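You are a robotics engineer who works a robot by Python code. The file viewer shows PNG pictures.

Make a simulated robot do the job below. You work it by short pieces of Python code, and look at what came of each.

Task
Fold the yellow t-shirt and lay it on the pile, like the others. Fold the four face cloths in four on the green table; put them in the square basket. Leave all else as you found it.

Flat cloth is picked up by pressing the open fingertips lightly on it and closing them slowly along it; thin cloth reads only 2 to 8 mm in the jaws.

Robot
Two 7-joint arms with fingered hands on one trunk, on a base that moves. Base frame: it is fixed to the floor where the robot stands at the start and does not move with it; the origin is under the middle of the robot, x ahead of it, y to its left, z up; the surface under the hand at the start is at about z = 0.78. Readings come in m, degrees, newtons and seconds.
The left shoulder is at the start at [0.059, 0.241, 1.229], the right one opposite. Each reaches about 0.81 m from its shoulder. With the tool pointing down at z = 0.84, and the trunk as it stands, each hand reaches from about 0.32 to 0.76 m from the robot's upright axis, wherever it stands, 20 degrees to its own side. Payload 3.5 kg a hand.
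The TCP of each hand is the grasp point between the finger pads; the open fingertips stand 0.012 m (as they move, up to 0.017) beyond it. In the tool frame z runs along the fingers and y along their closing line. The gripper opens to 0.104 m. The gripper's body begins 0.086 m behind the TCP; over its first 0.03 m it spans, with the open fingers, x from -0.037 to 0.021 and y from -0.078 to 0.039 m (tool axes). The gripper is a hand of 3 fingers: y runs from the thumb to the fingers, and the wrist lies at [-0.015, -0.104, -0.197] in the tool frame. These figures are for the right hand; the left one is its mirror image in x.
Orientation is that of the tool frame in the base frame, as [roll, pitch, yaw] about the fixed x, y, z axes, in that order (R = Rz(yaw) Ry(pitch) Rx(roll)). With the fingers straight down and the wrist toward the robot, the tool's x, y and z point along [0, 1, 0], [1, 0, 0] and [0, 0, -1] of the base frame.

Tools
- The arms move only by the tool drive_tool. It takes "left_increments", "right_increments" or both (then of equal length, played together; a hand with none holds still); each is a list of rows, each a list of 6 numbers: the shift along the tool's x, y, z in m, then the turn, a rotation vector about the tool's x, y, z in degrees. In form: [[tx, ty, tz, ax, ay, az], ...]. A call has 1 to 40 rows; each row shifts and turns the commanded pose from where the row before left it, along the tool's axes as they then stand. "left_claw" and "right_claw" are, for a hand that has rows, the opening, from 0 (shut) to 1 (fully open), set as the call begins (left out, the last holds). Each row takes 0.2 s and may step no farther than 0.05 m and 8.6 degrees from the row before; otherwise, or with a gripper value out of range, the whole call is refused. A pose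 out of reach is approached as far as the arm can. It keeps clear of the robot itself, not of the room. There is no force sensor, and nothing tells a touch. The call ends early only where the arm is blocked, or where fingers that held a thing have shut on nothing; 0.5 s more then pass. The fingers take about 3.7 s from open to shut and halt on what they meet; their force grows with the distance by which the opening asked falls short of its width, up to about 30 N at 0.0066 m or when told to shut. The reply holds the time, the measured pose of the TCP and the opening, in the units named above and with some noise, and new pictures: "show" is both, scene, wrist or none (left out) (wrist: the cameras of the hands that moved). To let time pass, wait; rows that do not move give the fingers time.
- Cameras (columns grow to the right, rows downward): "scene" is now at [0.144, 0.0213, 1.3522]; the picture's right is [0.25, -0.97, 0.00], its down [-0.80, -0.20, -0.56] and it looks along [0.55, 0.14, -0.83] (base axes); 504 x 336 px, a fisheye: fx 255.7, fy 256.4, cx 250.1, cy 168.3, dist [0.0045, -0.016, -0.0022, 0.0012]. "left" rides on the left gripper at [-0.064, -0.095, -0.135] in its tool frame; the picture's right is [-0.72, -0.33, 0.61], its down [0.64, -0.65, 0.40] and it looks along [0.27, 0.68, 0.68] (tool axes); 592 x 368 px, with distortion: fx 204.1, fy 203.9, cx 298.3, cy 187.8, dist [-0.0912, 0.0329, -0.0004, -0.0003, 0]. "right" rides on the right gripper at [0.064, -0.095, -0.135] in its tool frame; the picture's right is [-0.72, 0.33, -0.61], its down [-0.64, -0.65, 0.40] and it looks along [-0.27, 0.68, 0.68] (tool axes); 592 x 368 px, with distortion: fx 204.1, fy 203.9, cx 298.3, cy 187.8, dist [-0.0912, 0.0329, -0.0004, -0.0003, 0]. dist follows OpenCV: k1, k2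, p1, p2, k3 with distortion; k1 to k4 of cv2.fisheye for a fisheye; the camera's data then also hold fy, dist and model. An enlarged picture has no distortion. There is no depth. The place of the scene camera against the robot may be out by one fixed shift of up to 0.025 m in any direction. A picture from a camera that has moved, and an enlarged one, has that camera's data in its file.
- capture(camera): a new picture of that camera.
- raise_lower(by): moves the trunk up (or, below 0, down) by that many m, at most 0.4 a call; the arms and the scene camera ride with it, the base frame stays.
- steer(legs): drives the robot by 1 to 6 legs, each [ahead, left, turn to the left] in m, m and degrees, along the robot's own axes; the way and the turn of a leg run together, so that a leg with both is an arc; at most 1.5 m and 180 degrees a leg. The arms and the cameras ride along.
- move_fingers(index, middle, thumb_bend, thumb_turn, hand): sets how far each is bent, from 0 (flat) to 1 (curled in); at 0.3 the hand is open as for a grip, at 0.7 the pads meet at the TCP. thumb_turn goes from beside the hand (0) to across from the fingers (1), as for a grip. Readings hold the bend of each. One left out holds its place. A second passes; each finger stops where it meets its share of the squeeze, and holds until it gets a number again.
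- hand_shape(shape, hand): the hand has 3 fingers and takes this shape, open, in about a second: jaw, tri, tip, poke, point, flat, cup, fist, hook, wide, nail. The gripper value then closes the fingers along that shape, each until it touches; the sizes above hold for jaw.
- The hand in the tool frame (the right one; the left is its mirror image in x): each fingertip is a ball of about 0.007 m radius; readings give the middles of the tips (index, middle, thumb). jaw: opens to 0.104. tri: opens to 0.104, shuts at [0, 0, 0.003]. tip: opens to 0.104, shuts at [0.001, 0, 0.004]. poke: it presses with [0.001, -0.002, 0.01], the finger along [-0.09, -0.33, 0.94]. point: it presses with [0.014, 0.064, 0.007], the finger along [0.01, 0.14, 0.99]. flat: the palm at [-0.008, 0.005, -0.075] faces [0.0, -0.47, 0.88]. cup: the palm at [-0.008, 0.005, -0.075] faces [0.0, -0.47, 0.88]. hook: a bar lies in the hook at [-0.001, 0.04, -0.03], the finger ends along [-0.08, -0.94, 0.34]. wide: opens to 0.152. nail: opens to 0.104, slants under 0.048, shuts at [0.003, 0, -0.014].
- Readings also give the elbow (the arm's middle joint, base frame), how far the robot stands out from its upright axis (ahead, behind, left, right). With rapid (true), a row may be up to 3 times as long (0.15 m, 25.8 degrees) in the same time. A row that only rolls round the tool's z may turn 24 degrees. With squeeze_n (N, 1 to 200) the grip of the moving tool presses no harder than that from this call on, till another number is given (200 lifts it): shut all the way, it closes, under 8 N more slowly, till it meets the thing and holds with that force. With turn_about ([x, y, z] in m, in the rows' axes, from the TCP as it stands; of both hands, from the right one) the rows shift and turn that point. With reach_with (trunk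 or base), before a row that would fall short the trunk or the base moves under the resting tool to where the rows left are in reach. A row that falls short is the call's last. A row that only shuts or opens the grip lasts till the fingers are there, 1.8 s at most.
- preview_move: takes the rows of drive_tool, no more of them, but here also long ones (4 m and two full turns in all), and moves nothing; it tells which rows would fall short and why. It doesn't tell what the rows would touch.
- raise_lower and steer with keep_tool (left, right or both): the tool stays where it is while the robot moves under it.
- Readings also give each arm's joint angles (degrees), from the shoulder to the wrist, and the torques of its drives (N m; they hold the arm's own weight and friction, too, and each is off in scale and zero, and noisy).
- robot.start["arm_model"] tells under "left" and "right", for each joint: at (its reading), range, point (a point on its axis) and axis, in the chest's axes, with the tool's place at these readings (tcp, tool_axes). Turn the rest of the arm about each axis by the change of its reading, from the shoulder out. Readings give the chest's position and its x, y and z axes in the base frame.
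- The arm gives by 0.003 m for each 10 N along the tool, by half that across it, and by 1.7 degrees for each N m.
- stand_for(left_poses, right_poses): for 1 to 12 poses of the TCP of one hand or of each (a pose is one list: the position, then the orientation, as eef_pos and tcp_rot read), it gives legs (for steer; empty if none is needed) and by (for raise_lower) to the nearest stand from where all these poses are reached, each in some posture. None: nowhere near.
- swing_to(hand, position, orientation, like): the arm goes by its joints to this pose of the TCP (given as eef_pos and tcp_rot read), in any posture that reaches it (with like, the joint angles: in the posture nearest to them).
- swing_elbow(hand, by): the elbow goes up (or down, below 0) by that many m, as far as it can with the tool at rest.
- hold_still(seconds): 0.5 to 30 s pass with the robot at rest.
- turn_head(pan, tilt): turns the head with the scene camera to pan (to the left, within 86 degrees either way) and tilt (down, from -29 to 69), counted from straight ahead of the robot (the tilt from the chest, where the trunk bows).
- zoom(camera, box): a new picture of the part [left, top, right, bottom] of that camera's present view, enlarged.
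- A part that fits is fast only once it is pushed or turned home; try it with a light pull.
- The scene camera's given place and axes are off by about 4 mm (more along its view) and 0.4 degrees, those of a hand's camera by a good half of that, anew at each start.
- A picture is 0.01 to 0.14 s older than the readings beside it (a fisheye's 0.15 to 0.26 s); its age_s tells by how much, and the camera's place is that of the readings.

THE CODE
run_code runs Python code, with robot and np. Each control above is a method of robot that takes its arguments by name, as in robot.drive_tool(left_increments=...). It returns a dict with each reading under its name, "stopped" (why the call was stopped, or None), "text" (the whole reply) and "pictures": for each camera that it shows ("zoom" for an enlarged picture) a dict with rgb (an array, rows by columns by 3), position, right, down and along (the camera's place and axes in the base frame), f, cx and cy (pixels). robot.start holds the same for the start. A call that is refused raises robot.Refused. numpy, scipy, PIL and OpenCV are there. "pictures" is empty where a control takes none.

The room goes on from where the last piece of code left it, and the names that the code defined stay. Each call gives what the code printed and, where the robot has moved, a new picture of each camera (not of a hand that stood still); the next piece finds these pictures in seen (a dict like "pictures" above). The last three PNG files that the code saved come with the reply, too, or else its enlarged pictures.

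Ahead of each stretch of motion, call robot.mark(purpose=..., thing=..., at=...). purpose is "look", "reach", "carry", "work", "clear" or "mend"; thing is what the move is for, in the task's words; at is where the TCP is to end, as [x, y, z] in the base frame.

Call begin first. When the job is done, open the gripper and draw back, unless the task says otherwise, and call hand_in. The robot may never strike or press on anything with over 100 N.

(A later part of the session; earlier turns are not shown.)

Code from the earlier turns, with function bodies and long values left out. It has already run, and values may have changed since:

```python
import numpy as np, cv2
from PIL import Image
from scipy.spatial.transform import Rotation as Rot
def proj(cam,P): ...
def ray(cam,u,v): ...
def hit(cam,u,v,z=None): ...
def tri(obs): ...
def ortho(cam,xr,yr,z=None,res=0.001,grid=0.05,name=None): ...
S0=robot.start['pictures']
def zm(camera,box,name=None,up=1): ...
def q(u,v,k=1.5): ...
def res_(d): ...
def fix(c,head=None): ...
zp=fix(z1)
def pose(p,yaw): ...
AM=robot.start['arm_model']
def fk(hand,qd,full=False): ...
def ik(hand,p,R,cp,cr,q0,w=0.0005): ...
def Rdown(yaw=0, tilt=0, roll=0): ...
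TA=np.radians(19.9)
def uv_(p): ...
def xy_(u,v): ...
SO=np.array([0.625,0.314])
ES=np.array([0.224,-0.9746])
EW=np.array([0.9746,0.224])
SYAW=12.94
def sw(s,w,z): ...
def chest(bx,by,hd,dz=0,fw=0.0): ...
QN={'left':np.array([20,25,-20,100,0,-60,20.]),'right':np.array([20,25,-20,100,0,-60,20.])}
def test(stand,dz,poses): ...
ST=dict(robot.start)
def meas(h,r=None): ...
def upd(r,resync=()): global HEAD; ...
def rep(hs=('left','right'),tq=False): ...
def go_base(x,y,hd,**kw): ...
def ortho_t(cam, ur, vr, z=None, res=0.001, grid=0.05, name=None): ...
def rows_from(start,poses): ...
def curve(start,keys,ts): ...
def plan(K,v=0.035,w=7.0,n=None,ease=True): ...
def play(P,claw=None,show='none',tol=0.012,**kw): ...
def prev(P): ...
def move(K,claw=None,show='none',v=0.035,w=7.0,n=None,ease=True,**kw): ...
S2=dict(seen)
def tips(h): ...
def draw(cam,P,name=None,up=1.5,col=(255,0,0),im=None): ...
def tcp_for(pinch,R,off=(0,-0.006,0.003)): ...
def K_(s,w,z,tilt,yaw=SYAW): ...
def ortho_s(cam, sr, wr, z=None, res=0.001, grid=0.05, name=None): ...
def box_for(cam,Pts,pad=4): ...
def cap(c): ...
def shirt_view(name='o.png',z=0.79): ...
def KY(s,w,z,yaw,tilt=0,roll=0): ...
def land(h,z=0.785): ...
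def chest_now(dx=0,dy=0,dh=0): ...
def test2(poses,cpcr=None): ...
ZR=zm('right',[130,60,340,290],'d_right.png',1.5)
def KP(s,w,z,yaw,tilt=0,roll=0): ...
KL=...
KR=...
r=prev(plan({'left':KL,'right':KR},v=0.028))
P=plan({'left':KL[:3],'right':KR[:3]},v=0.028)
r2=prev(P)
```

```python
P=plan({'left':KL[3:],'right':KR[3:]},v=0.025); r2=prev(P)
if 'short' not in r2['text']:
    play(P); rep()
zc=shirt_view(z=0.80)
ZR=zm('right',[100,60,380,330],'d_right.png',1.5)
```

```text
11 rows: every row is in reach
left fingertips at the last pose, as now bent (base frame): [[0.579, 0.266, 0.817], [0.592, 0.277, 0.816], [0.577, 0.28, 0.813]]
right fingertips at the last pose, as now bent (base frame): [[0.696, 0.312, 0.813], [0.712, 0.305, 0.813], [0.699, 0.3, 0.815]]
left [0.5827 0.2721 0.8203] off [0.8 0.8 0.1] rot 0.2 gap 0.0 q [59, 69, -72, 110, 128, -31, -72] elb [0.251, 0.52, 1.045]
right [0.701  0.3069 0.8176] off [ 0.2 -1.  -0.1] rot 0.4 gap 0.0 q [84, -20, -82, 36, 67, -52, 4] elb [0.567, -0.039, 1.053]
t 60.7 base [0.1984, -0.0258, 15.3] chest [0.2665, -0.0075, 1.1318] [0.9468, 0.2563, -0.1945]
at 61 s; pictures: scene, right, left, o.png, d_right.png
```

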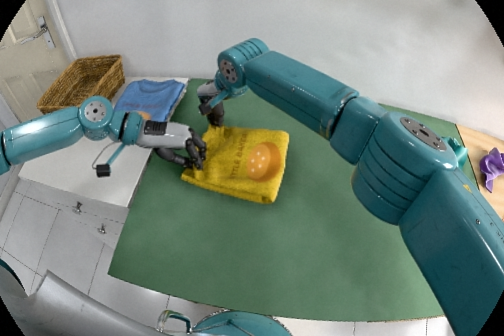

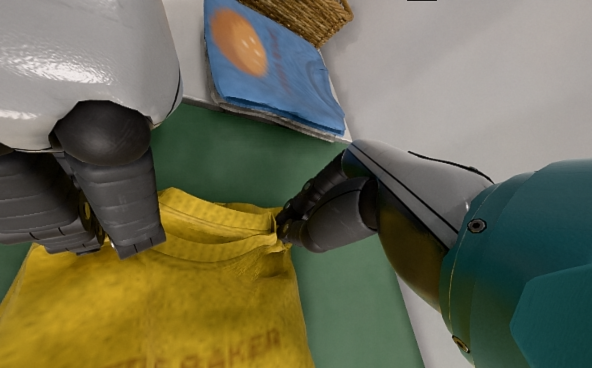

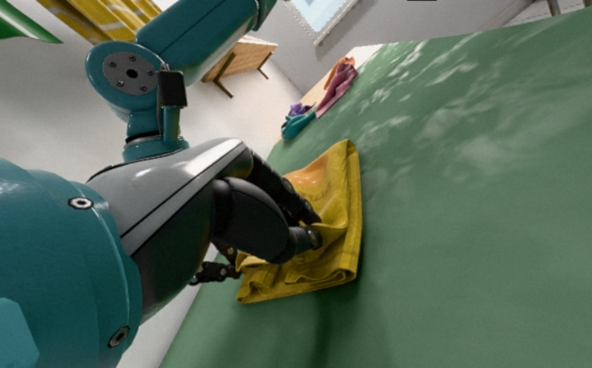

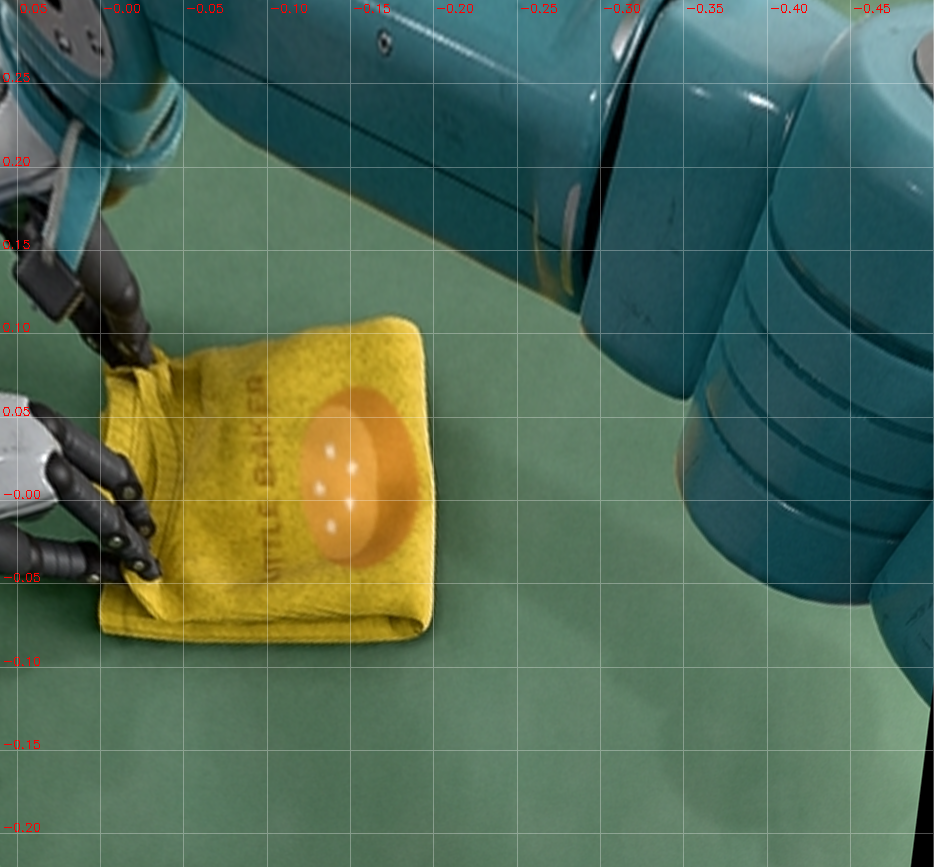

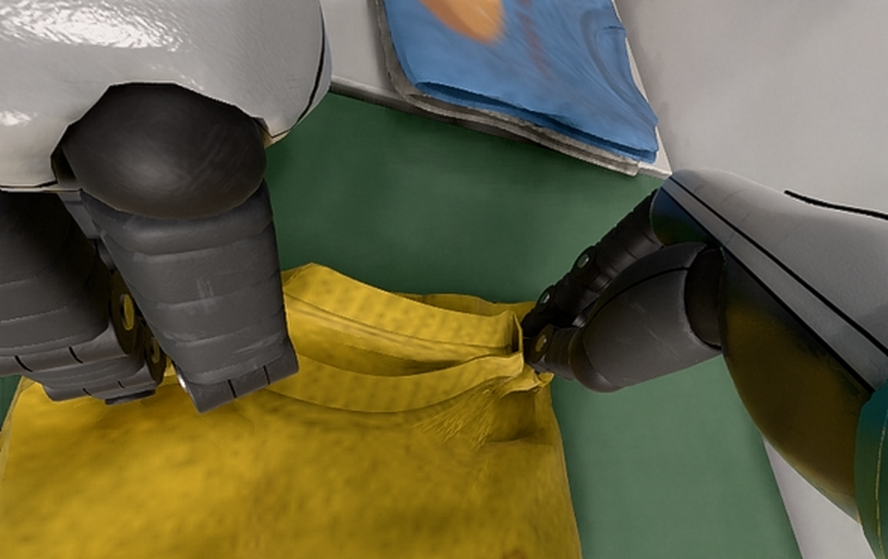

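```python
robot.mark(purpose='clear',thing='yellow t-shirt',at=sw(.03,.07,.88).tolist())
Pa=plan({'left':[KP(.026,-.053,.813,-70,24)],'right':[KP(.026,.069,.812,55,-3)]},n=2,ease=False)
play(Pa,claw={'left':0.5,'right':0.5})
K={'left':[KP(.004,-.058,.824,-70,22),KP(-.012,-.058,.85,-66,16),KP(.03,-.06,.89,-45,8)],'right':[KP(.012,.079,.818,53,-2),KP(.006,.083,.848,53,0),KP(.08,.085,.89,68,3)]}
P=plan(K,v=0.012,w=6,ease=False); r=prev(P)
if 'short' not in r['text']:
    play(P); rep()
zc=shirt_view(z=0.80)
```

```text
12 rows: right hand would fall short: row 1, 2 (row 1: joint 2 at its end (1 is at the shoulder); short by 0.003 m and 0.0 degrees; another posture of the arm reaches the last pose; with reach_with the robot looks for a place from which the rows are in reach)
left fingertips at the last pose, as now bent (base frame): [[0.604, 0.246, 0.895], [0.611, 0.262, 0.895], [0.549, 0.287, 0.886]]
right fingertips at the last pose, as now bent (base frame): [[0.726, 0.295, 0.891], [0.743, 0.292, 0.891], [0.721, 0.225, 0.888]]
at 62 s; pictures: scene, right, left, o.png
```

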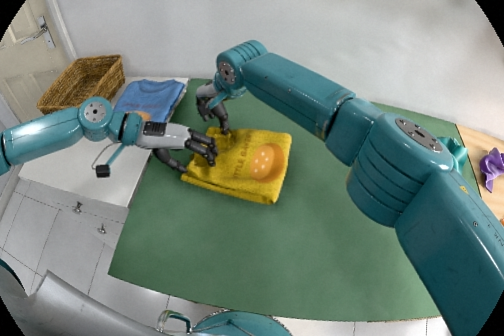

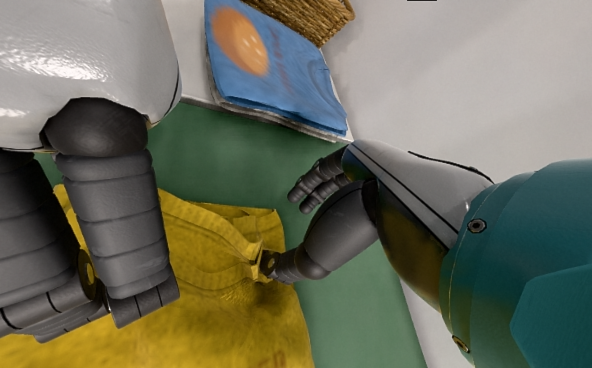

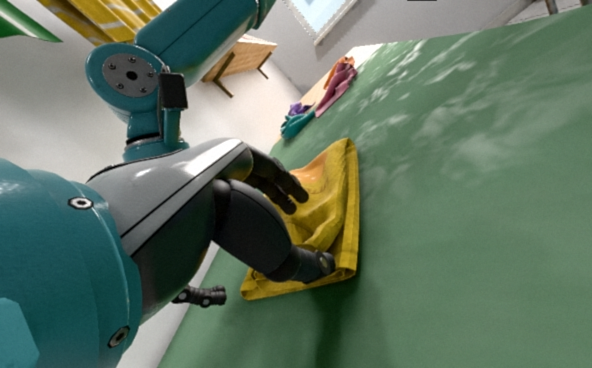

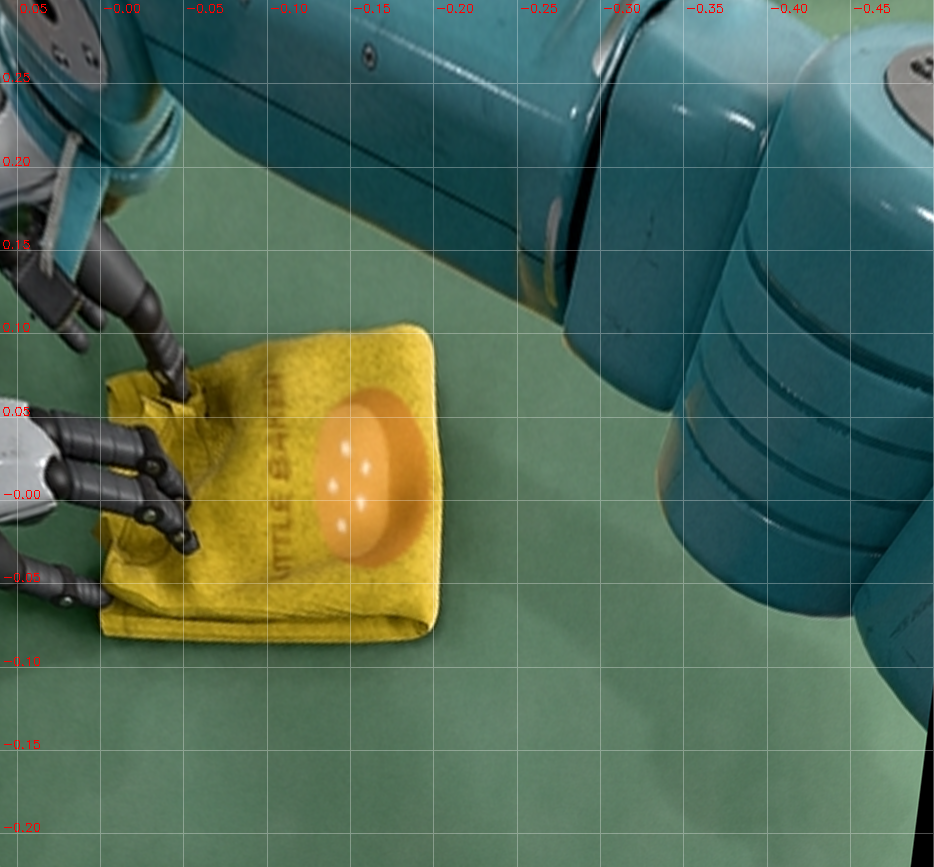

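```python
ZR=zm('right',[160,170,340,330],'d_right.png',1.5)
ZS=zm('scene',[170,105,260,195],'d_s.png',1.8)
def tosw(p): d=np.atleast_2d(p)[:,:2]-SO; return np.c_[d@ES,d@EW,np.atleast_2d(p)[:,2]].round(3)
print(tosw(tips('right')),tosw(tips('left'))); rep(tq=True)
```

```text
[[-0.009  0.087  0.809]
 [ 0.002  0.1    0.808]
 [ 0.05   0.052  0.813]] [[ 0.061 -0.046  0.828]
 [ 0.054 -0.03   0.828]
 [ 0.001 -0.062  0.802]]
left [0.5818 0.2736 0.8184] off [0.3 0.4 0.2] rot 0.2 gap 0.046 q [58, 70, -72, 110, 128, -31, -72] elb [0.25, 0.52, 1.0451]
   tq [8.74, 5.69, 5.75, 2.33, 0.43, 0.29, 0.18] tips [[-0.0059, 0.0326, 0.0043], [0.0112, 0.0312, 0.0034], [-0.0006, -0.0345, 0.0029]] bend [0.5, 0.51, 0.55, 1.0]
right [0.7005 0.3093 0.8141] off [ 0.1 -0.5 -0.6] rot 0.3 gap 0.046 q [84, -22, -82, 34, 67, -51, 3] elb [0.563, -0.034, 1.052]
   tq [14.27, -2.26, 2.32, 2.86, -0.14, 0.52, 0.26] tips [[0.0058, 0.0335, 0.0032], [-0.0111, 0.0318, 0.0039], [0.0003, -0.0353, 0.0035]] bend [0.5, 0.51, 0.55, 1.0]
t 61.5 base [0.1984, -0.0258, 15.4] chest [0.2666, -0.0075, 1.1318] [0.9468, 0.2564, -0.1945]
at 62 s; pictures: d_right.png, d_s.png
```

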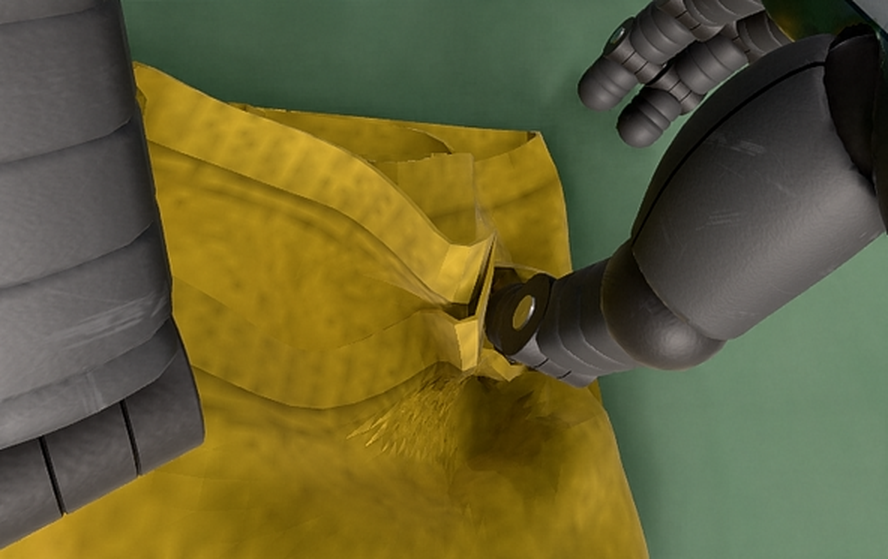

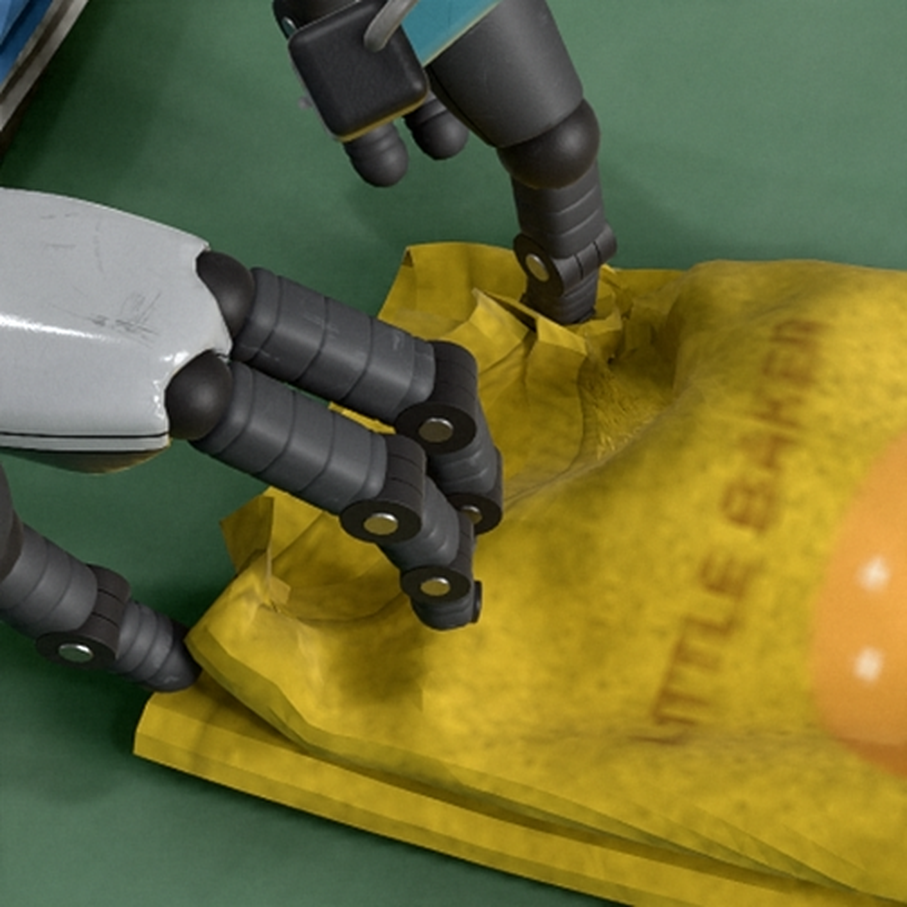

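```python
def KT(s,w,z,yaw,tilt=0,roll=0,off=(0,-0.035,0.0035)):
    R=Rdown(SYAW+yaw,tilt,roll); return (tcp_for(sw(s,w,z),R,off),R)
K={'left':[KP(.018,-.056,.820,-70,23),KP(.008,-.058,.828,-70,22),KP(.0,-.058,.855,-66,16)],
   'right':[KT(.034,.062,.811,54,6),KT(.014,.074,.811,53,16),KT(.006,.078,.838,53,18)]}
P=plan(K,v=0.010,w=4,ease=False); r=prev(P)
if 'short' not in r['text']:
    robot.mark(purpose='mend',thing='yellow t-shirt',at=K['right'][-1][0].tolist())
    play(P); rep()
ZR=zm('right',[160,170,340,330],'d_right.png',1.5)
ZS=zm('scene',[170,105,300,215],'d_s.png',1.8)
```

```text
8 rows: every row is in reach
left fingertips at the last pose, as now bent (base frame): [[0.587, 0.267, 0.865], [0.6, 0.278, 0.865], [0.553, 0.323, 0.847]]
right fingertips at the last pose, as now bent (base frame): [[0.724, 0.387, 0.858], [0.739, 0.381, 0.858], [0.701, 0.322, 0.837]]
left [0.5718 0.2973 0.8601] off [0.4 0.2 0.6] rot 0.2 gap 0.0519 q [68, 75, -74, 117, 113, -36, -49] elb [0.235, 0.528, 1.078]
right [0.7159 0.3551 0.8523] off [0.4 0.1 0.2] rot 0.2 gap 0.0521 q [81, -15, -82, 48, 49, -34, 22] elb [0.58, -0.063, 1.035]
t 63.9 base [0.1984, -0.0258, 15.3] chest [0.2667, -0.0074, 1.1318] [0.9468, 0.2563, -0.1947]
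at 64 s; pictures: scene, right, left, d_right.png, d_s.png
```

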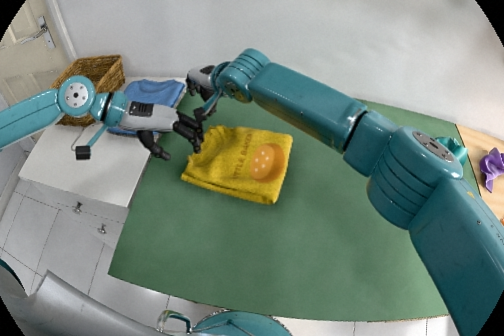

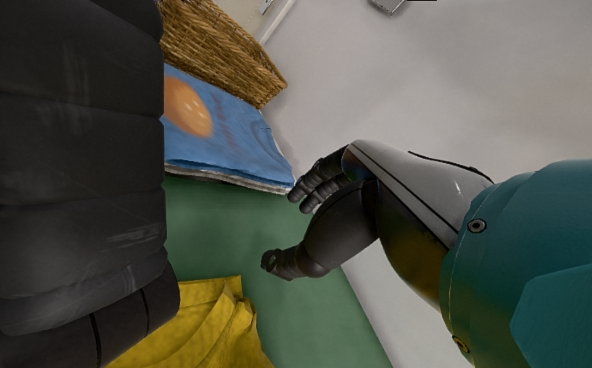

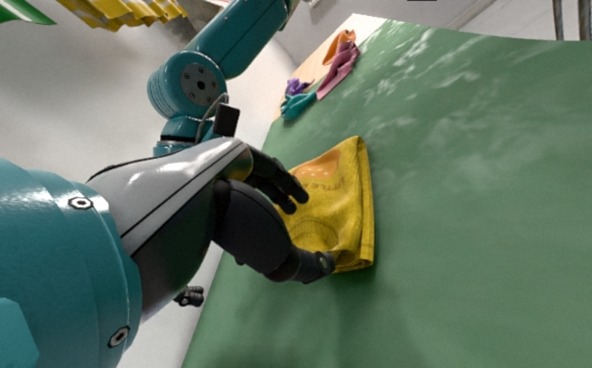

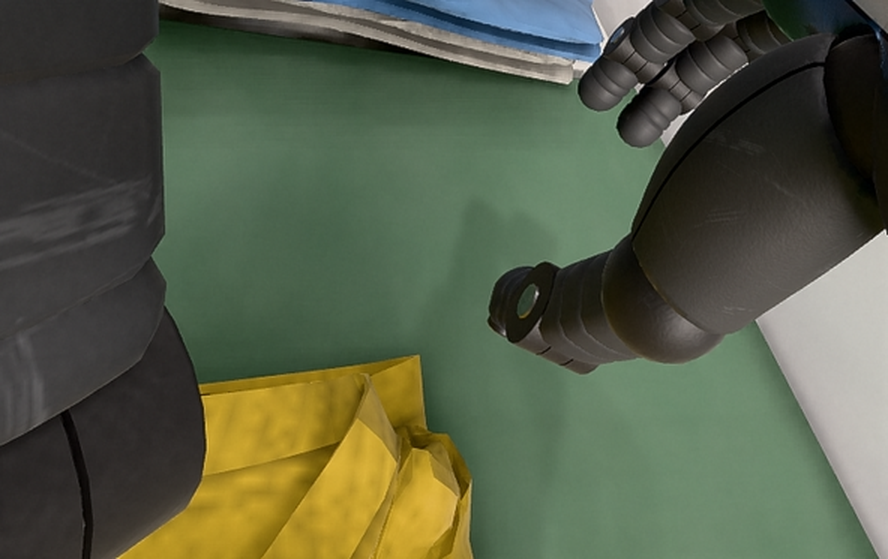

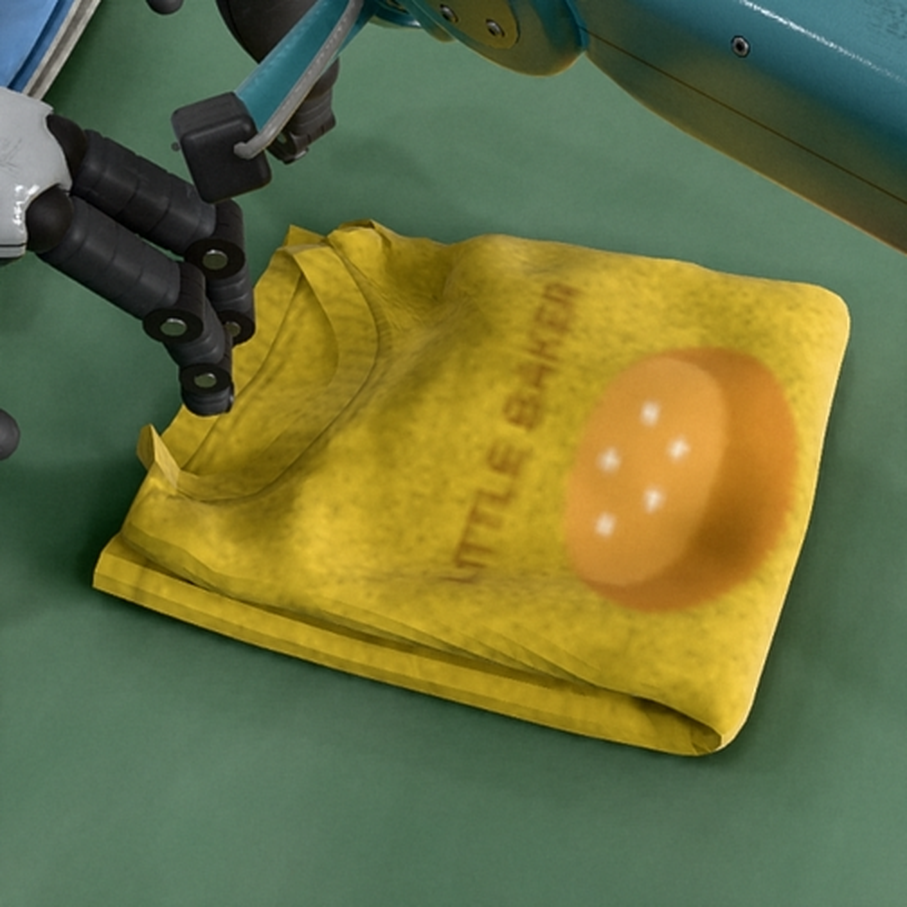

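```python
ZR=zm('right',[150,50,320,210],'d_right.png',1.5)
print(ZR['position'])
# height of the pile: best match of top views from different cameras
views=[zp,fix(S2['scene'],15.1),ZR]
ims=[]
for z in (0.815,0.83):
    ims.append(np.hstack([ortho_t(c,(0.28,0.62),(-0.05,0.25),z=z,res=0.0007) for c in views]))
Image.fromarray(np.vstack(ims)).save('o.png')
```

```text
[0.6043 0.2602 0.9534]
at 64 s; pictures: d_right.png, o.png
```

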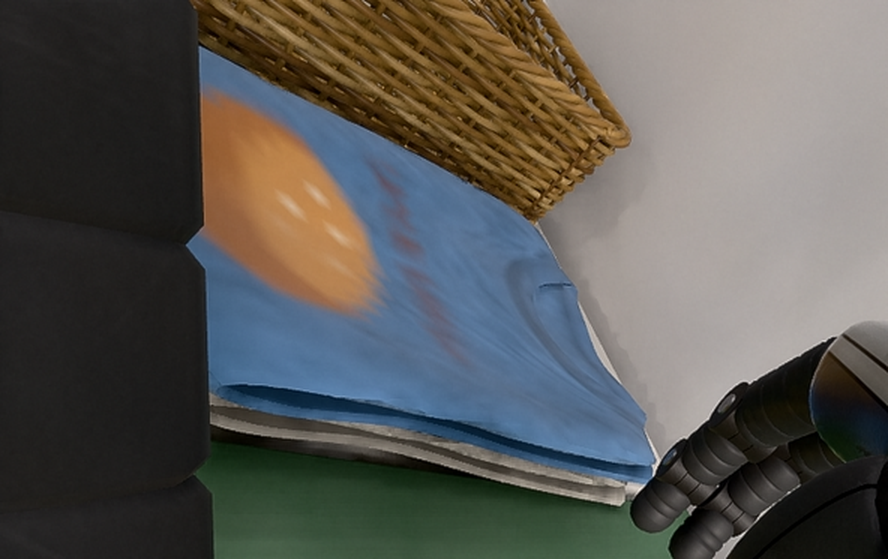

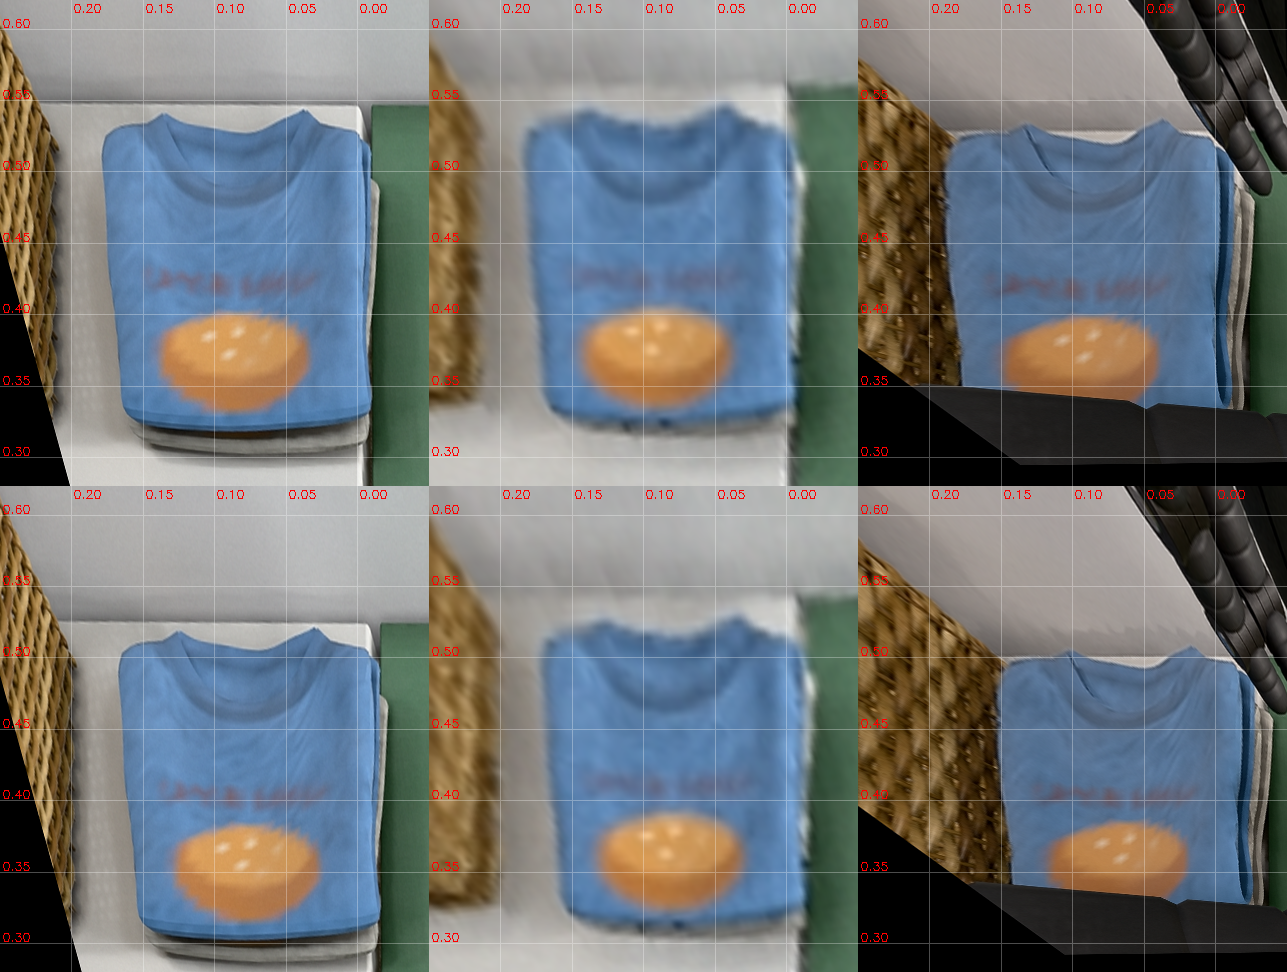

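```python
TYAW=np.degrees(TA)
def T3(u,v,z): return np.r_[xy_(u,v),z]
def KU(u,v,z,yaw=0,tilt=0,roll=0,off=(0,-0.006,0.003)):
    R=Rdown(TYAW+yaw,tilt,roll); return (tcp_for(T3(u,v,z),R,off),R)
def touv(p): p=np.atleast_2d(p); return np.c_[[uv_(x) for x in p],p[:,2]].round(3)
def chest_at(u,v,hd,dz=0):
    b=np.array(ST['robot x, y, heading']); cp=np.array(ST['chest position']); cr=np.array(ST['chest axes']).T
    Rz=Rot.from_euler('z',TYAW+hd-b[2],degrees=True).as_matrix()
    rel=Rz@(cp-np.r_[b[:2],0]); cr=Rz@cr
    if dz:
        fw=Rot.from_euler('z',TYAW+hd,degrees=True).apply([1,0,0]); lf=np.cross([0,0,1],fw)
        rel=rel+np.array([0,0,dz])-0.31*dz*fw; cr=Rot.from_rotvec(lf*np.radians(-51*dz)).as_matrix()@cr
    return T3(u,v,0)+rel,cr
ims=[]
for z in (0.89,0.91):
    ims.append(np.hstack([ortho_t(c,(0.22,0.66),(0.1,0.58),z=z,res=0.001) for c in [fix(S0['scene'],0),fix(S2['scene'],15.1),ZR]]))
Image.fromarray(np.vstack(ims)).save('o.png')
pick=[('left',KY(.192,-.05,.795,65,10)),('right',KY(.192,.07,.795,115,10))]
for o in [(0,0,0),(0,0,12),(0,0,20)]:
    print(o); test2(pick,chest_now(*o))
lay=[('left',KU(.52,.147,1.0,-25,35)),('right',KU(.52,.027,1.0,25,35)),('left',KU(.35,.147,.835,-25,30)),('right',KU(.35,.027,.835,25,30))]
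print('lay'); test2(lay,chest_at(-.27,.02,0))
```

```text
(0, 0, 0)
   left [0.619 0.116 0.795] err 0.010 4.6 [  22.  -22.  -43.   93.  119.  114. -100.] d 0.441 elbz 0.86
   right [0.736 0.143 0.795] err 0.000 0.0 [ 79.  -5. -58.  23.  98. -83. -95.] d 0.580 elbz 1.03
(0, 0, 12)
   left [0.619 0.116 0.795] err 0.016 7.4 [ 31. -22. -57.  84. 134. 114. -92.] d 0.469 elbz 0.88
   right [0.736 0.143 0.795] err 0.000 0.0 [ 76.  27. -73.  61. 114. -70. -80.] d 0.529 elbz 1.01
(0, 0, 20)
   left [0.619 0.116 0.795] err 0.021 9.6 [ 41. -22. -69.  79. 153. 114. -83.] d 0.486 elbz 0.90
   right [0.736 0.143 0.795] err 0.000 0.0 [ 71.  42. -70.  74. 115. -66. -76.] d 0.498 elbz 1.01
lay
   left [0.74  0.62  1.006] err 0.000 0.0 [ 85.  24. -60.  61.  55. -30.  11.] d 0.529 elbz 1.06
   right [0.78  0.51  1.006] err 0.000 0.0 [ 91.   6. -70.  49.  39. -29.  32.] d 0.551 elbz 1.08
   left [0.581 0.562 0.841] err 0.000 0.0 [ 43.  35. -43. 103.  19. -40.  30.] d 0.405 elbz 0.92
   right [0.621 0.452 0.841] err 0.000 0.0 [ 61.  21. -69.  95.   1. -48.  58.] d 0.434 elbz 0.95
at 64 s; pictures: o.png
```

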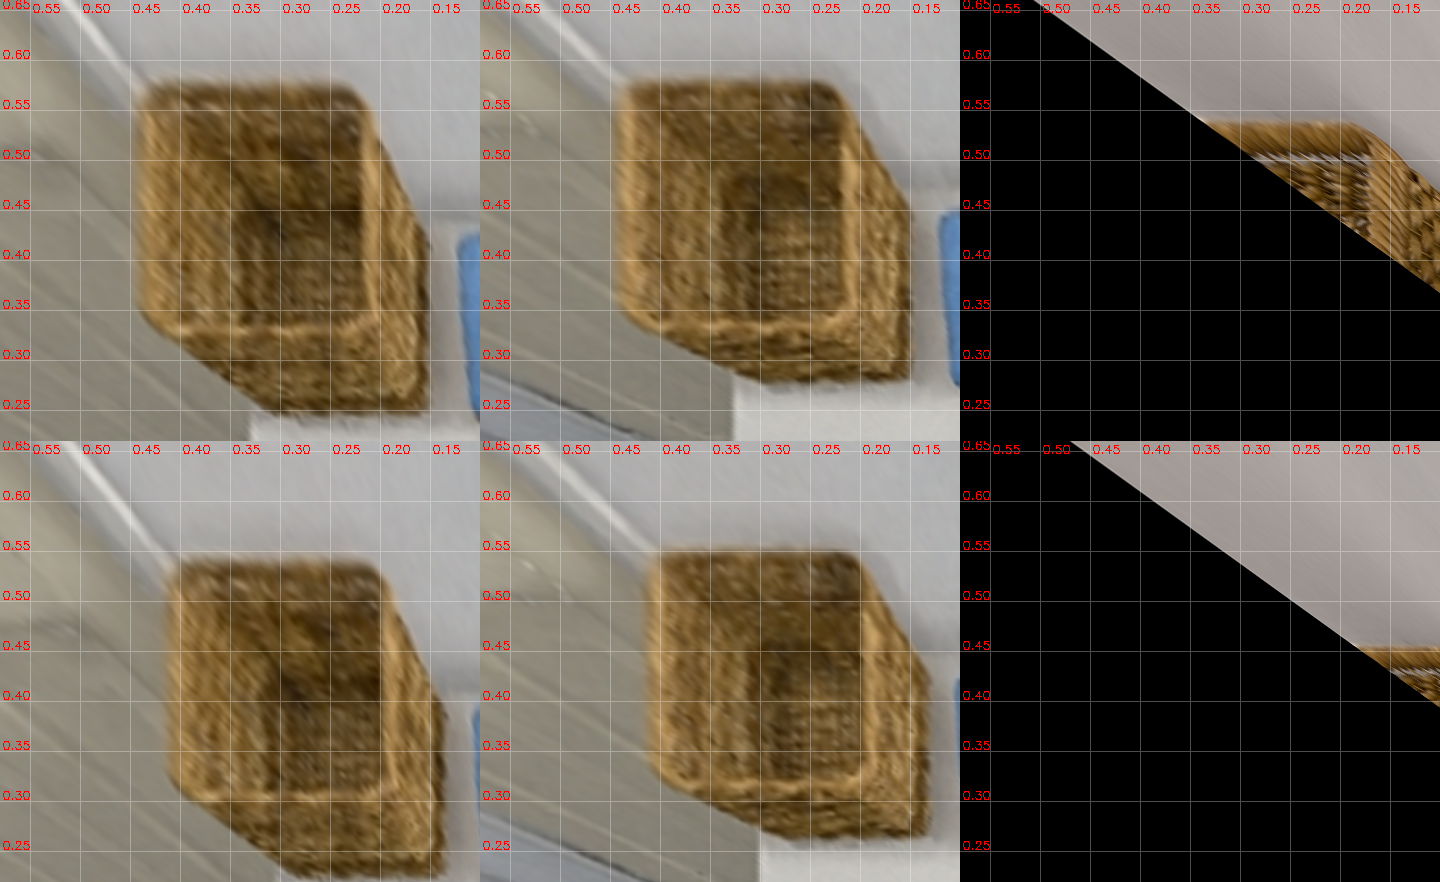

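```python
print(uv_(ST['robot x, y, heading'][:2]))
for ly,lt in((45,8),(55,8)):
  pick=[('left',KY(.19,-.052,.795,ly,lt)),('right',KY(.192,.07,.795,110,8))]
  for st_ in [(-.205,-.28,-4.5),(-.205,-.28,5),(-.205,-.36,5),(-.205,-.40,10)]:
    print(ly,st_); test2(pick,chest_at(*st_))
```

```text
[-0.20625025 -0.27714551]
45 (-0.205, -0.28, -4.5)
   left [0.617 0.117 0.795] err 0.000 0.0 [  24.  -14.  -48.  103.  130.  114. -112.] d 0.406 elbz 0.85
   right [0.736 0.143 0.795] err 0.000 0.0 [ 77.   2. -65.  39. 101. -76. -82.] d 0.566 elbz 1.01
45 (-0.205, -0.28, 5)
   left [0.617 0.117 0.795] err 0.000 0.0 [  31.  -17.  -58.   94.  139.  114. -107.] d 0.440 elbz 0.87
   right [0.736 0.143 0.795] err 0.000 0.0 [ 75.  24. -70.  63. 107. -68. -73.] d 0.525 elbz 1.01
45 (-0.205, -0.36, 5)
   left [0.617 0.117 0.795] err 0.000 0.0 [  28.   -6.  -53.  109.  142.  114. -113.] d 0.385 elbz 0.85
   right [0.736 0.143 0.795] err 0.000 0.0 [ 77.  11. -73.  53. 106. -65. -70.] d 0.544 elbz 1.01
45 (-0.205, -0.4, 10)
   left [0.617 0.117 0.795] err 0.000 0.0 [  33.   -0.  -56.  110.  151.  114. -111.] d 0.380 elbz 0.85
   right [0.736 0.143 0.795] err 0.000 0.0 [ 75.  14. -69.  57. 101. -63. -64.] d 0.536 elbz 1.00
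55 (-0.205, -0.28, -4.5)
   left [0.617 0.117 0.795] err 0.000 0.0 [  22.  -21.  -43.   97.  121.  114. -109.] d 0.427 elbz 0.86
   right [0.736 0.143 0.795] err 0.000 0.0 [ 77.   2. -65.  39. 101. -76. -82.] d 0.566 elbz 1.01
55 (-0.205, -0.28, 5)
   left [0.617 0.117 0.795] err 0.003 1.6 [  29.  -22.  -54.   89.  132.  114. -103.] d 0.455 elbz 0.87
   right [0.736 0.143 0.795] err 0.000 0.0 [ 75.  24. -70.  63. 107. -68. -73.] d 0.525 elbz 1.01
55 (-0.205, -0.36, 5)
   left [0.617 0.117 0.795] err 0.000 0.0 [  25.  -13.  -48.  103.  131.  114. -112.] d 0.406 elbz 0.85
   right [0.736 0.143 0.795] err 0.000 0.0 [ 77.  11. -73.  53. 106. -65. -70.] d 0.544 elbz 1.01
55 (-0.205, -0.4, 10)
   left [0.617 0.117 0.795] err 0.000 0.0 [  28.   -9.  -50.  105.  138.  114. -112.] d 0.400 elbz 0.85
   right [0.736 0.143 0.795] err 0.000 0.0 [ 75.  14. -69.  57. 101. -63. -64.] d 0.536 elbz 1.00
at 64 s; pictures: none, as the robot has not moved
```

```python
def _rot(a,t):
    x,y,z=a; c,s=np.cos(t),np.sin(t); C=1-c
    return np.array([[c+x*x*C,x*y*C-z*s,x*z*C+y*s],[y*x*C+z*s,c+y*y*C,y*z*C-x*s],[z*x*C-y*s,z*y*C+x*s,c+z*z*C]])
MD={h:dict(a=np.array(AM[h]['axis'])/np.linalg.norm(AM[h]['axis'],axis=1)[:,None],p=np.array(AM[h]['point']),at=np.array(AM[h]['at']),rg=np.array(AM[h]['range']),t=np.array(AM[h]['tcp']),R=Rot.from_matrix(np.array(AM[h]['tool_axes']).T).as_matrix()) for h in AM}
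def fk2(h,qd):
    m=MD[h]; R=np.eye(3); t=np.zeros(3); P=np.zeros((7,3)); A=np.zeros((7,3)); d=np.radians(qd-m['at'])
    for i in range(7):
        P[i]=R@m['p'][i]+t; A[i]=R@m['a'][i]; R=R@_rot(m['a'][i],d[i]); t=P[i]-R@m['p'][i]
    return R@m['t']+t,R@m['R'],P,A
def ik2(h,p,R,cp,cr,q0,it=60):
    pc=cr.T@(p-cp); Rc=cr.T@R; rg=MD[h]['rg']; qd=np.clip(np.array(q0,float),rg[:,0]+1,rg[:,1]-1)
    for k in range(it):
        T,RT,P,A=fk2(h,qd); E=Rc@RT.T
        ang=np.arccos(np.clip((np.trace(E)-1)/2,-1,1)); ax=np.array([E[2,1]-E[1,2],E[0,2]-E[2,0],E[1,0]-E[0,1]]); ax=ax/max(np.linalg.norm(ax),1e-9)*ang
        e=np.r_[pc-T,0.2*ax]; J=np.vstack([np.cross(A,T-P).T,0.2*A.T])
        Ji=J.T@np.linalg.inv(J@J.T+2e-4*np.eye(6)); dq=Ji@e
        if k<it-10:
            g=np.exp(-(qd-rg[:,0])/12)-np.exp(-(rg[:,1]-qd)/12); g[3]=0
            nv=np.linalg.svd(J)[2][-1]; dq=dq+nv*np.clip(nv@g*0.5,-0.08,0.08)
        dq=np.degrees(dq); dq*=min(1,20/max(abs(dq).max(),1e-9)); qd=np.clip(qd+dq,rg[:,0],rg[:,1])
    T,RT,P,A=fk2(h,qd); mg=np.minimum(qd-rg[:,0],rg[:,1]-qd)
    return qd,np.linalg.norm(e),mg.min(),cr@P[3]+cp,np.linalg.norm(P[5]-P[1])
def test3(poses,cpcr=None,quiet=False):
    cp,cr=cpcr or chest_now(); out=[]
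    for h,(p,R) in poses:
        sols=[ik2(h,p,R,cp,cr,q0) for q0 in (ST[h+'_joint angles'],QN[h],[75,30,-75,90,50,-80,0])]
        s=max(sols,key=lambda s:s[2]-s[1]*5000); out.append(s)
        if not quiet: print('  ',h,touv(p)[0],'err %.3f'%s[1],s[0].round().astype(int),'margin %.0f'%s[2],'d %.3f'%s[4],'elb',touv(s[3])[0].round(2))
    return out
for ly,lt in((60,8),):
  pick=[('left',KY(.19,-.052,.795,ly,lt)),('right',KY(.192,.07,.795,110,8))]
  for st_ in [(-.205,-.28,-4.5,0),(-.205,-.28,5,.05),(-.205,-.36,5,.05),(-.205,-.40,12,.05),(-.205,-.45,20,.05),(-.205,-.45,20,0)]:
    print(ly,st_); test3(pick,chest_at(*st_))
```

```text
60 (-0.205, -0.28, -4.5, 0)
   left [ 0.236 -0.285  0.795] err 0.001 [ 101   -9 -120   94   74 -103  163] margin 9 d 0.438 elb [ 0.19 -0.14  1.12]
   right [ 0.357 -0.302  0.795] err 0.001 [ 80   4 -76  39 113 -72 -84] margin 27 d 0.566 elb [ 0.15 -0.54  1.03]
60 (-0.205, -0.28, 5, 0.05)
   left [ 0.236 -0.285  0.795] err 0.001 [  31  -22  -54   74  -40 -112   92] margin 1 d 0.499 elb [-0.02 -0.16  0.94]
   right [ 0.357 -0.302  0.795] err 0.001 [ 71  17 -73  46 111 -67 -85] margin 40 d 0.557 elb [ 0.16 -0.55  1.05]
60 (-0.205, -0.36, 5, 0.05)
   left [ 0.236 -0.285  0.795] err 0.001 [  21  -16  -43   91  -50 -106   77] margin 7 d 0.447 elb [-0.06 -0.21  0.9 ]
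   right [ 0.357 -0.302  0.795] err 0.001 [ 73   2 -74  31 111 -66 -86] margin 25 d 0.575 elb [ 0.16 -0.55  1.06]
60 (-0.205, -0.4, 12, 0.05)
   left [ 0.236 -0.285  0.795] err 0.001 [  23  -13  -47   91  -45 -104   75] margin 10 d 0.448 elb [-0.07 -0.22  0.9 ]
   right [ 0.357 -0.302  0.795] err 0.001 [ 71  11 -74  44 108 -60 -76] margin 34 d 0.559 elb [ 0.19 -0.6   1.05]
60 (-0.205, -0.45, 20, 0.05)
   left [ 0.236 -0.285  0.795] err 0.001 [  28  -10  -51   90  -37 -102   74] margin 13 d 0.453 elb [-0.08 -0.23  0.91]
   right [ 0.357 -0.302  0.795] err 0.001 [ 70  18 -74  53 107 -54 -68] margin 41 d 0.545 elb [ 0.22 -0.63  1.04]
60 (-0.205, -0.45, 20, 0)
   left [ 0.236 -0.285  0.795] err 0.001 [  99   -4 -117   98   54  -99  143] margin 16 d 0.423 elb [ 0.1  -0.14  1.1 ]
   right [ 0.357 -0.302  0.795] err 0.001 [ 76  25 -76  68 104 -54 -56] margin 48 d 0.514 elb [ 0.24 -0.65  1.01]
at 64 s; pictures: none, as the robot has not moved
```

```python
K={'left':[KY(.02,-.075,.885,-45,10),KY(.12,-.07,.885,10,6),KY(.19,-.052,.845,55,9)],
   'right':[KY(.07,.10,.885,68,12),KY(.17,.085,.885,95,8),KY(.192,.07,.845,112,9)]}
P=plan(K,w=8); r=prev(P)
K2={h:K[h]+[(K[h][-1][0]-[0,0,.052],K[h][-1][1])] for h in K}; r=prev(plan(K2,w=8))
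```

```text
17 rows: left hand would fall short: row 6, 7, 8, 9, 10, 11, 12, 13, 14, 15, 16, 17 (row 6: joint 4 at its end (1 is at the shoulder); short by 0.005 m and 3.0 degrees; the last pose is in reach with the trunk moved by 0.05 m; with reach_with the robot looks for a place from which the rows are in reach)
left fingertips at the last pose, as now bent (base frame): [[0.635, 0.146, 0.846], [0.62, 0.153, 0.846], [0.605, 0.087, 0.837]]
right fingertips at the last pose, as now bent (base frame): [[0.712, 0.166, 0.846], [0.726, 0.176, 0.846], [0.755, 0.115, 0.837]]
19 rows: left hand would fall short: row 7, 8, 9, 10, 11, 12, 13, 14, 15, 16 (row 7: joint 4 at its end (1 is at the shoulder); short by 0.013 m and 7.0 degrees; the last pose is in reach with the trunk moved by 0.05 m; with reach_with the robot looks for a place from which the rows are in reach)
left fingertips at the last pose, as now bent (base frame): [[0.635, 0.147, 0.794], [0.62, 0.153, 0.794], [0.605, 0.087, 0.785]]
right fingertips at the last pose, as now bent (base frame): [[0.713, 0.167, 0.794], [0.727, 0.176, 0.794], [0.756, 0.116, 0.785]]
at 64 s; pictures: scene
```

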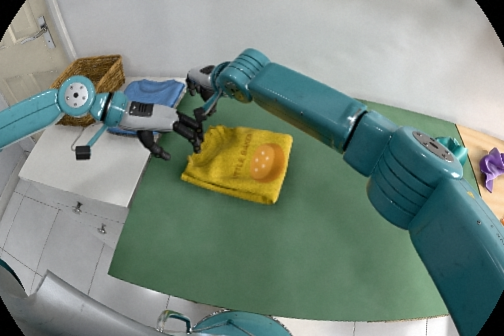

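```python
robot.mark(purpose='reach',thing='yellow t-shirt',at=sw(.192,.07,.793).tolist())
upd(robot.raise_lower(by=0.05),('left','right'))
go_base(*xy_(-.205,-.38),TYAW+7); rep(); print(touv(meas('left')[0]),touv(meas('right')[0]),tosw(meas('left')[0]),tosw(meas('right')[0]))
K={'left':[KY(.10,-.06,.895,-10,8),KY(.19,-.052,.845,52,9)],
   'right':[KY(.12,.10,.895,90,10),KY(.192,.07,.845,112,9)]}
P=plan(K,w=8); r=prev(P)
K2={h:K[h]+[(K[h][-1][0]-[0,0,.052],K[h][-1][1])] for h in K}; r=prev(plan(K2,w=8))
```

```text
left [0.5351 0.2691 0.91  ] off [0. 0. 0.] rot 0.0 gap 0.0519 q [40, 67, -40, 114, 103, -49, -44] elb [0.15, 0.407, 1.071]
right [0.6645 0.3544 0.9016] off [0. 0. 0.] rot 0.0 gap 0.0521 q [68, -23, -50, 39, 35, -40, -3] elb [0.561, -0.072, 1.057]
t 66.6 base [0.2361, -0.1229, 27.1] chest [0.2822, -0.0981, 1.1803] [0.8835, 0.4441, -0.1487]
[[ 0.211 -0.114  0.91 ]] [[ 0.361 -0.078  0.902]] [[ 0.024 -0.098  0.91 ]] [[-0.031  0.048  0.902]]
15 rows: every row is in reach
left fingertips at the last pose, as now bent (base frame): [[0.636, 0.145, 0.846], [0.621, 0.152, 0.846], [0.602, 0.087, 0.837]]
right fingertips at the last pose, as now bent (base frame): [[0.712, 0.167, 0.846], [0.726, 0.177, 0.846], [0.755, 0.116, 0.837]]
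17 rows: every row is in reach
left fingertips at the last pose, as now bent (base frame): [[0.636, 0.145, 0.794], [0.621, 0.152, 0.794], [0.603, 0.088, 0.784]]
right fingertips at the last pose, as now bent (base frame): [[0.712, 0.167, 0.794], [0.726, 0.177, 0.794], [0.755, 0.116, 0.785]]
at 67 s; pictures: scene, right, left
```

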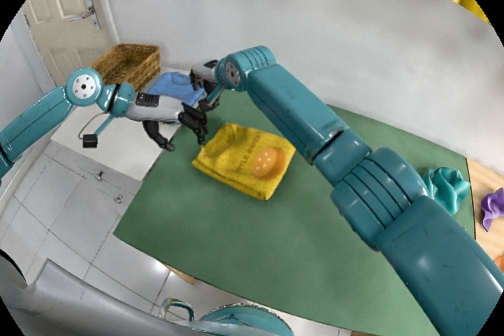

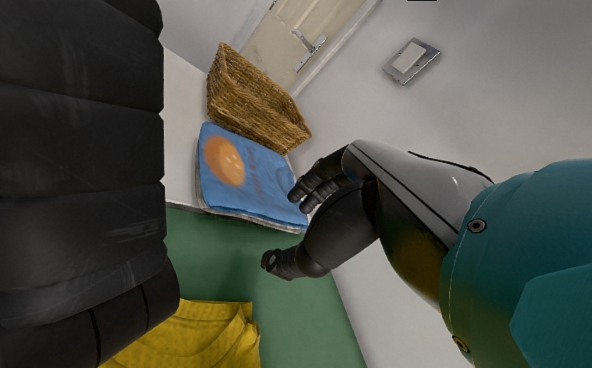

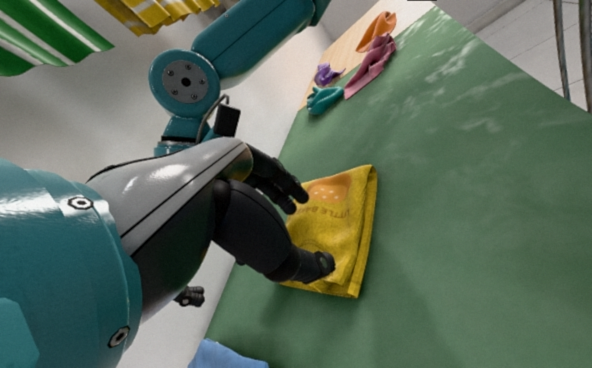

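```python
play(P,claw={'left':0.56,'right':0.56}); rep()
ZR=zm('right',[130,100,380,330]); ZL=zm('left',[220,120,470,350])
for h,c in(('left',ZL),('right',ZR)):
    Pt=np.vstack([land('left'),land('right')]); Pt[[0,1,3,4],2]=0.80; Pt[[2,5],2]=0.781
    draw(c,Pt,'d_%s.png'%h,up=1.7)
```

```text
left [0.6168 0.1168 0.8452] off [-0.1 -0.4  0.2] rot 0.2 gap 0.0566 q [29, -7, -52, 103, -38, -115, 71] elb [0.327, 0.129, 0.906]
right [0.7359 0.1428 0.8449] off [-0.3  0.2 -0.1] rot 0.1 gap 0.0564 q [73, 5, -64, 42, 101, -70, -76] elb [0.659, -0.181, 1.06]
t 70.1 base [0.2363, -0.1233, 27.1] chest [0.2822, -0.098, 1.1804] [0.8834, 0.4445, -0.1488]
at 70 s; pictures: scene, right, left, d_left.png, d_right.png
```

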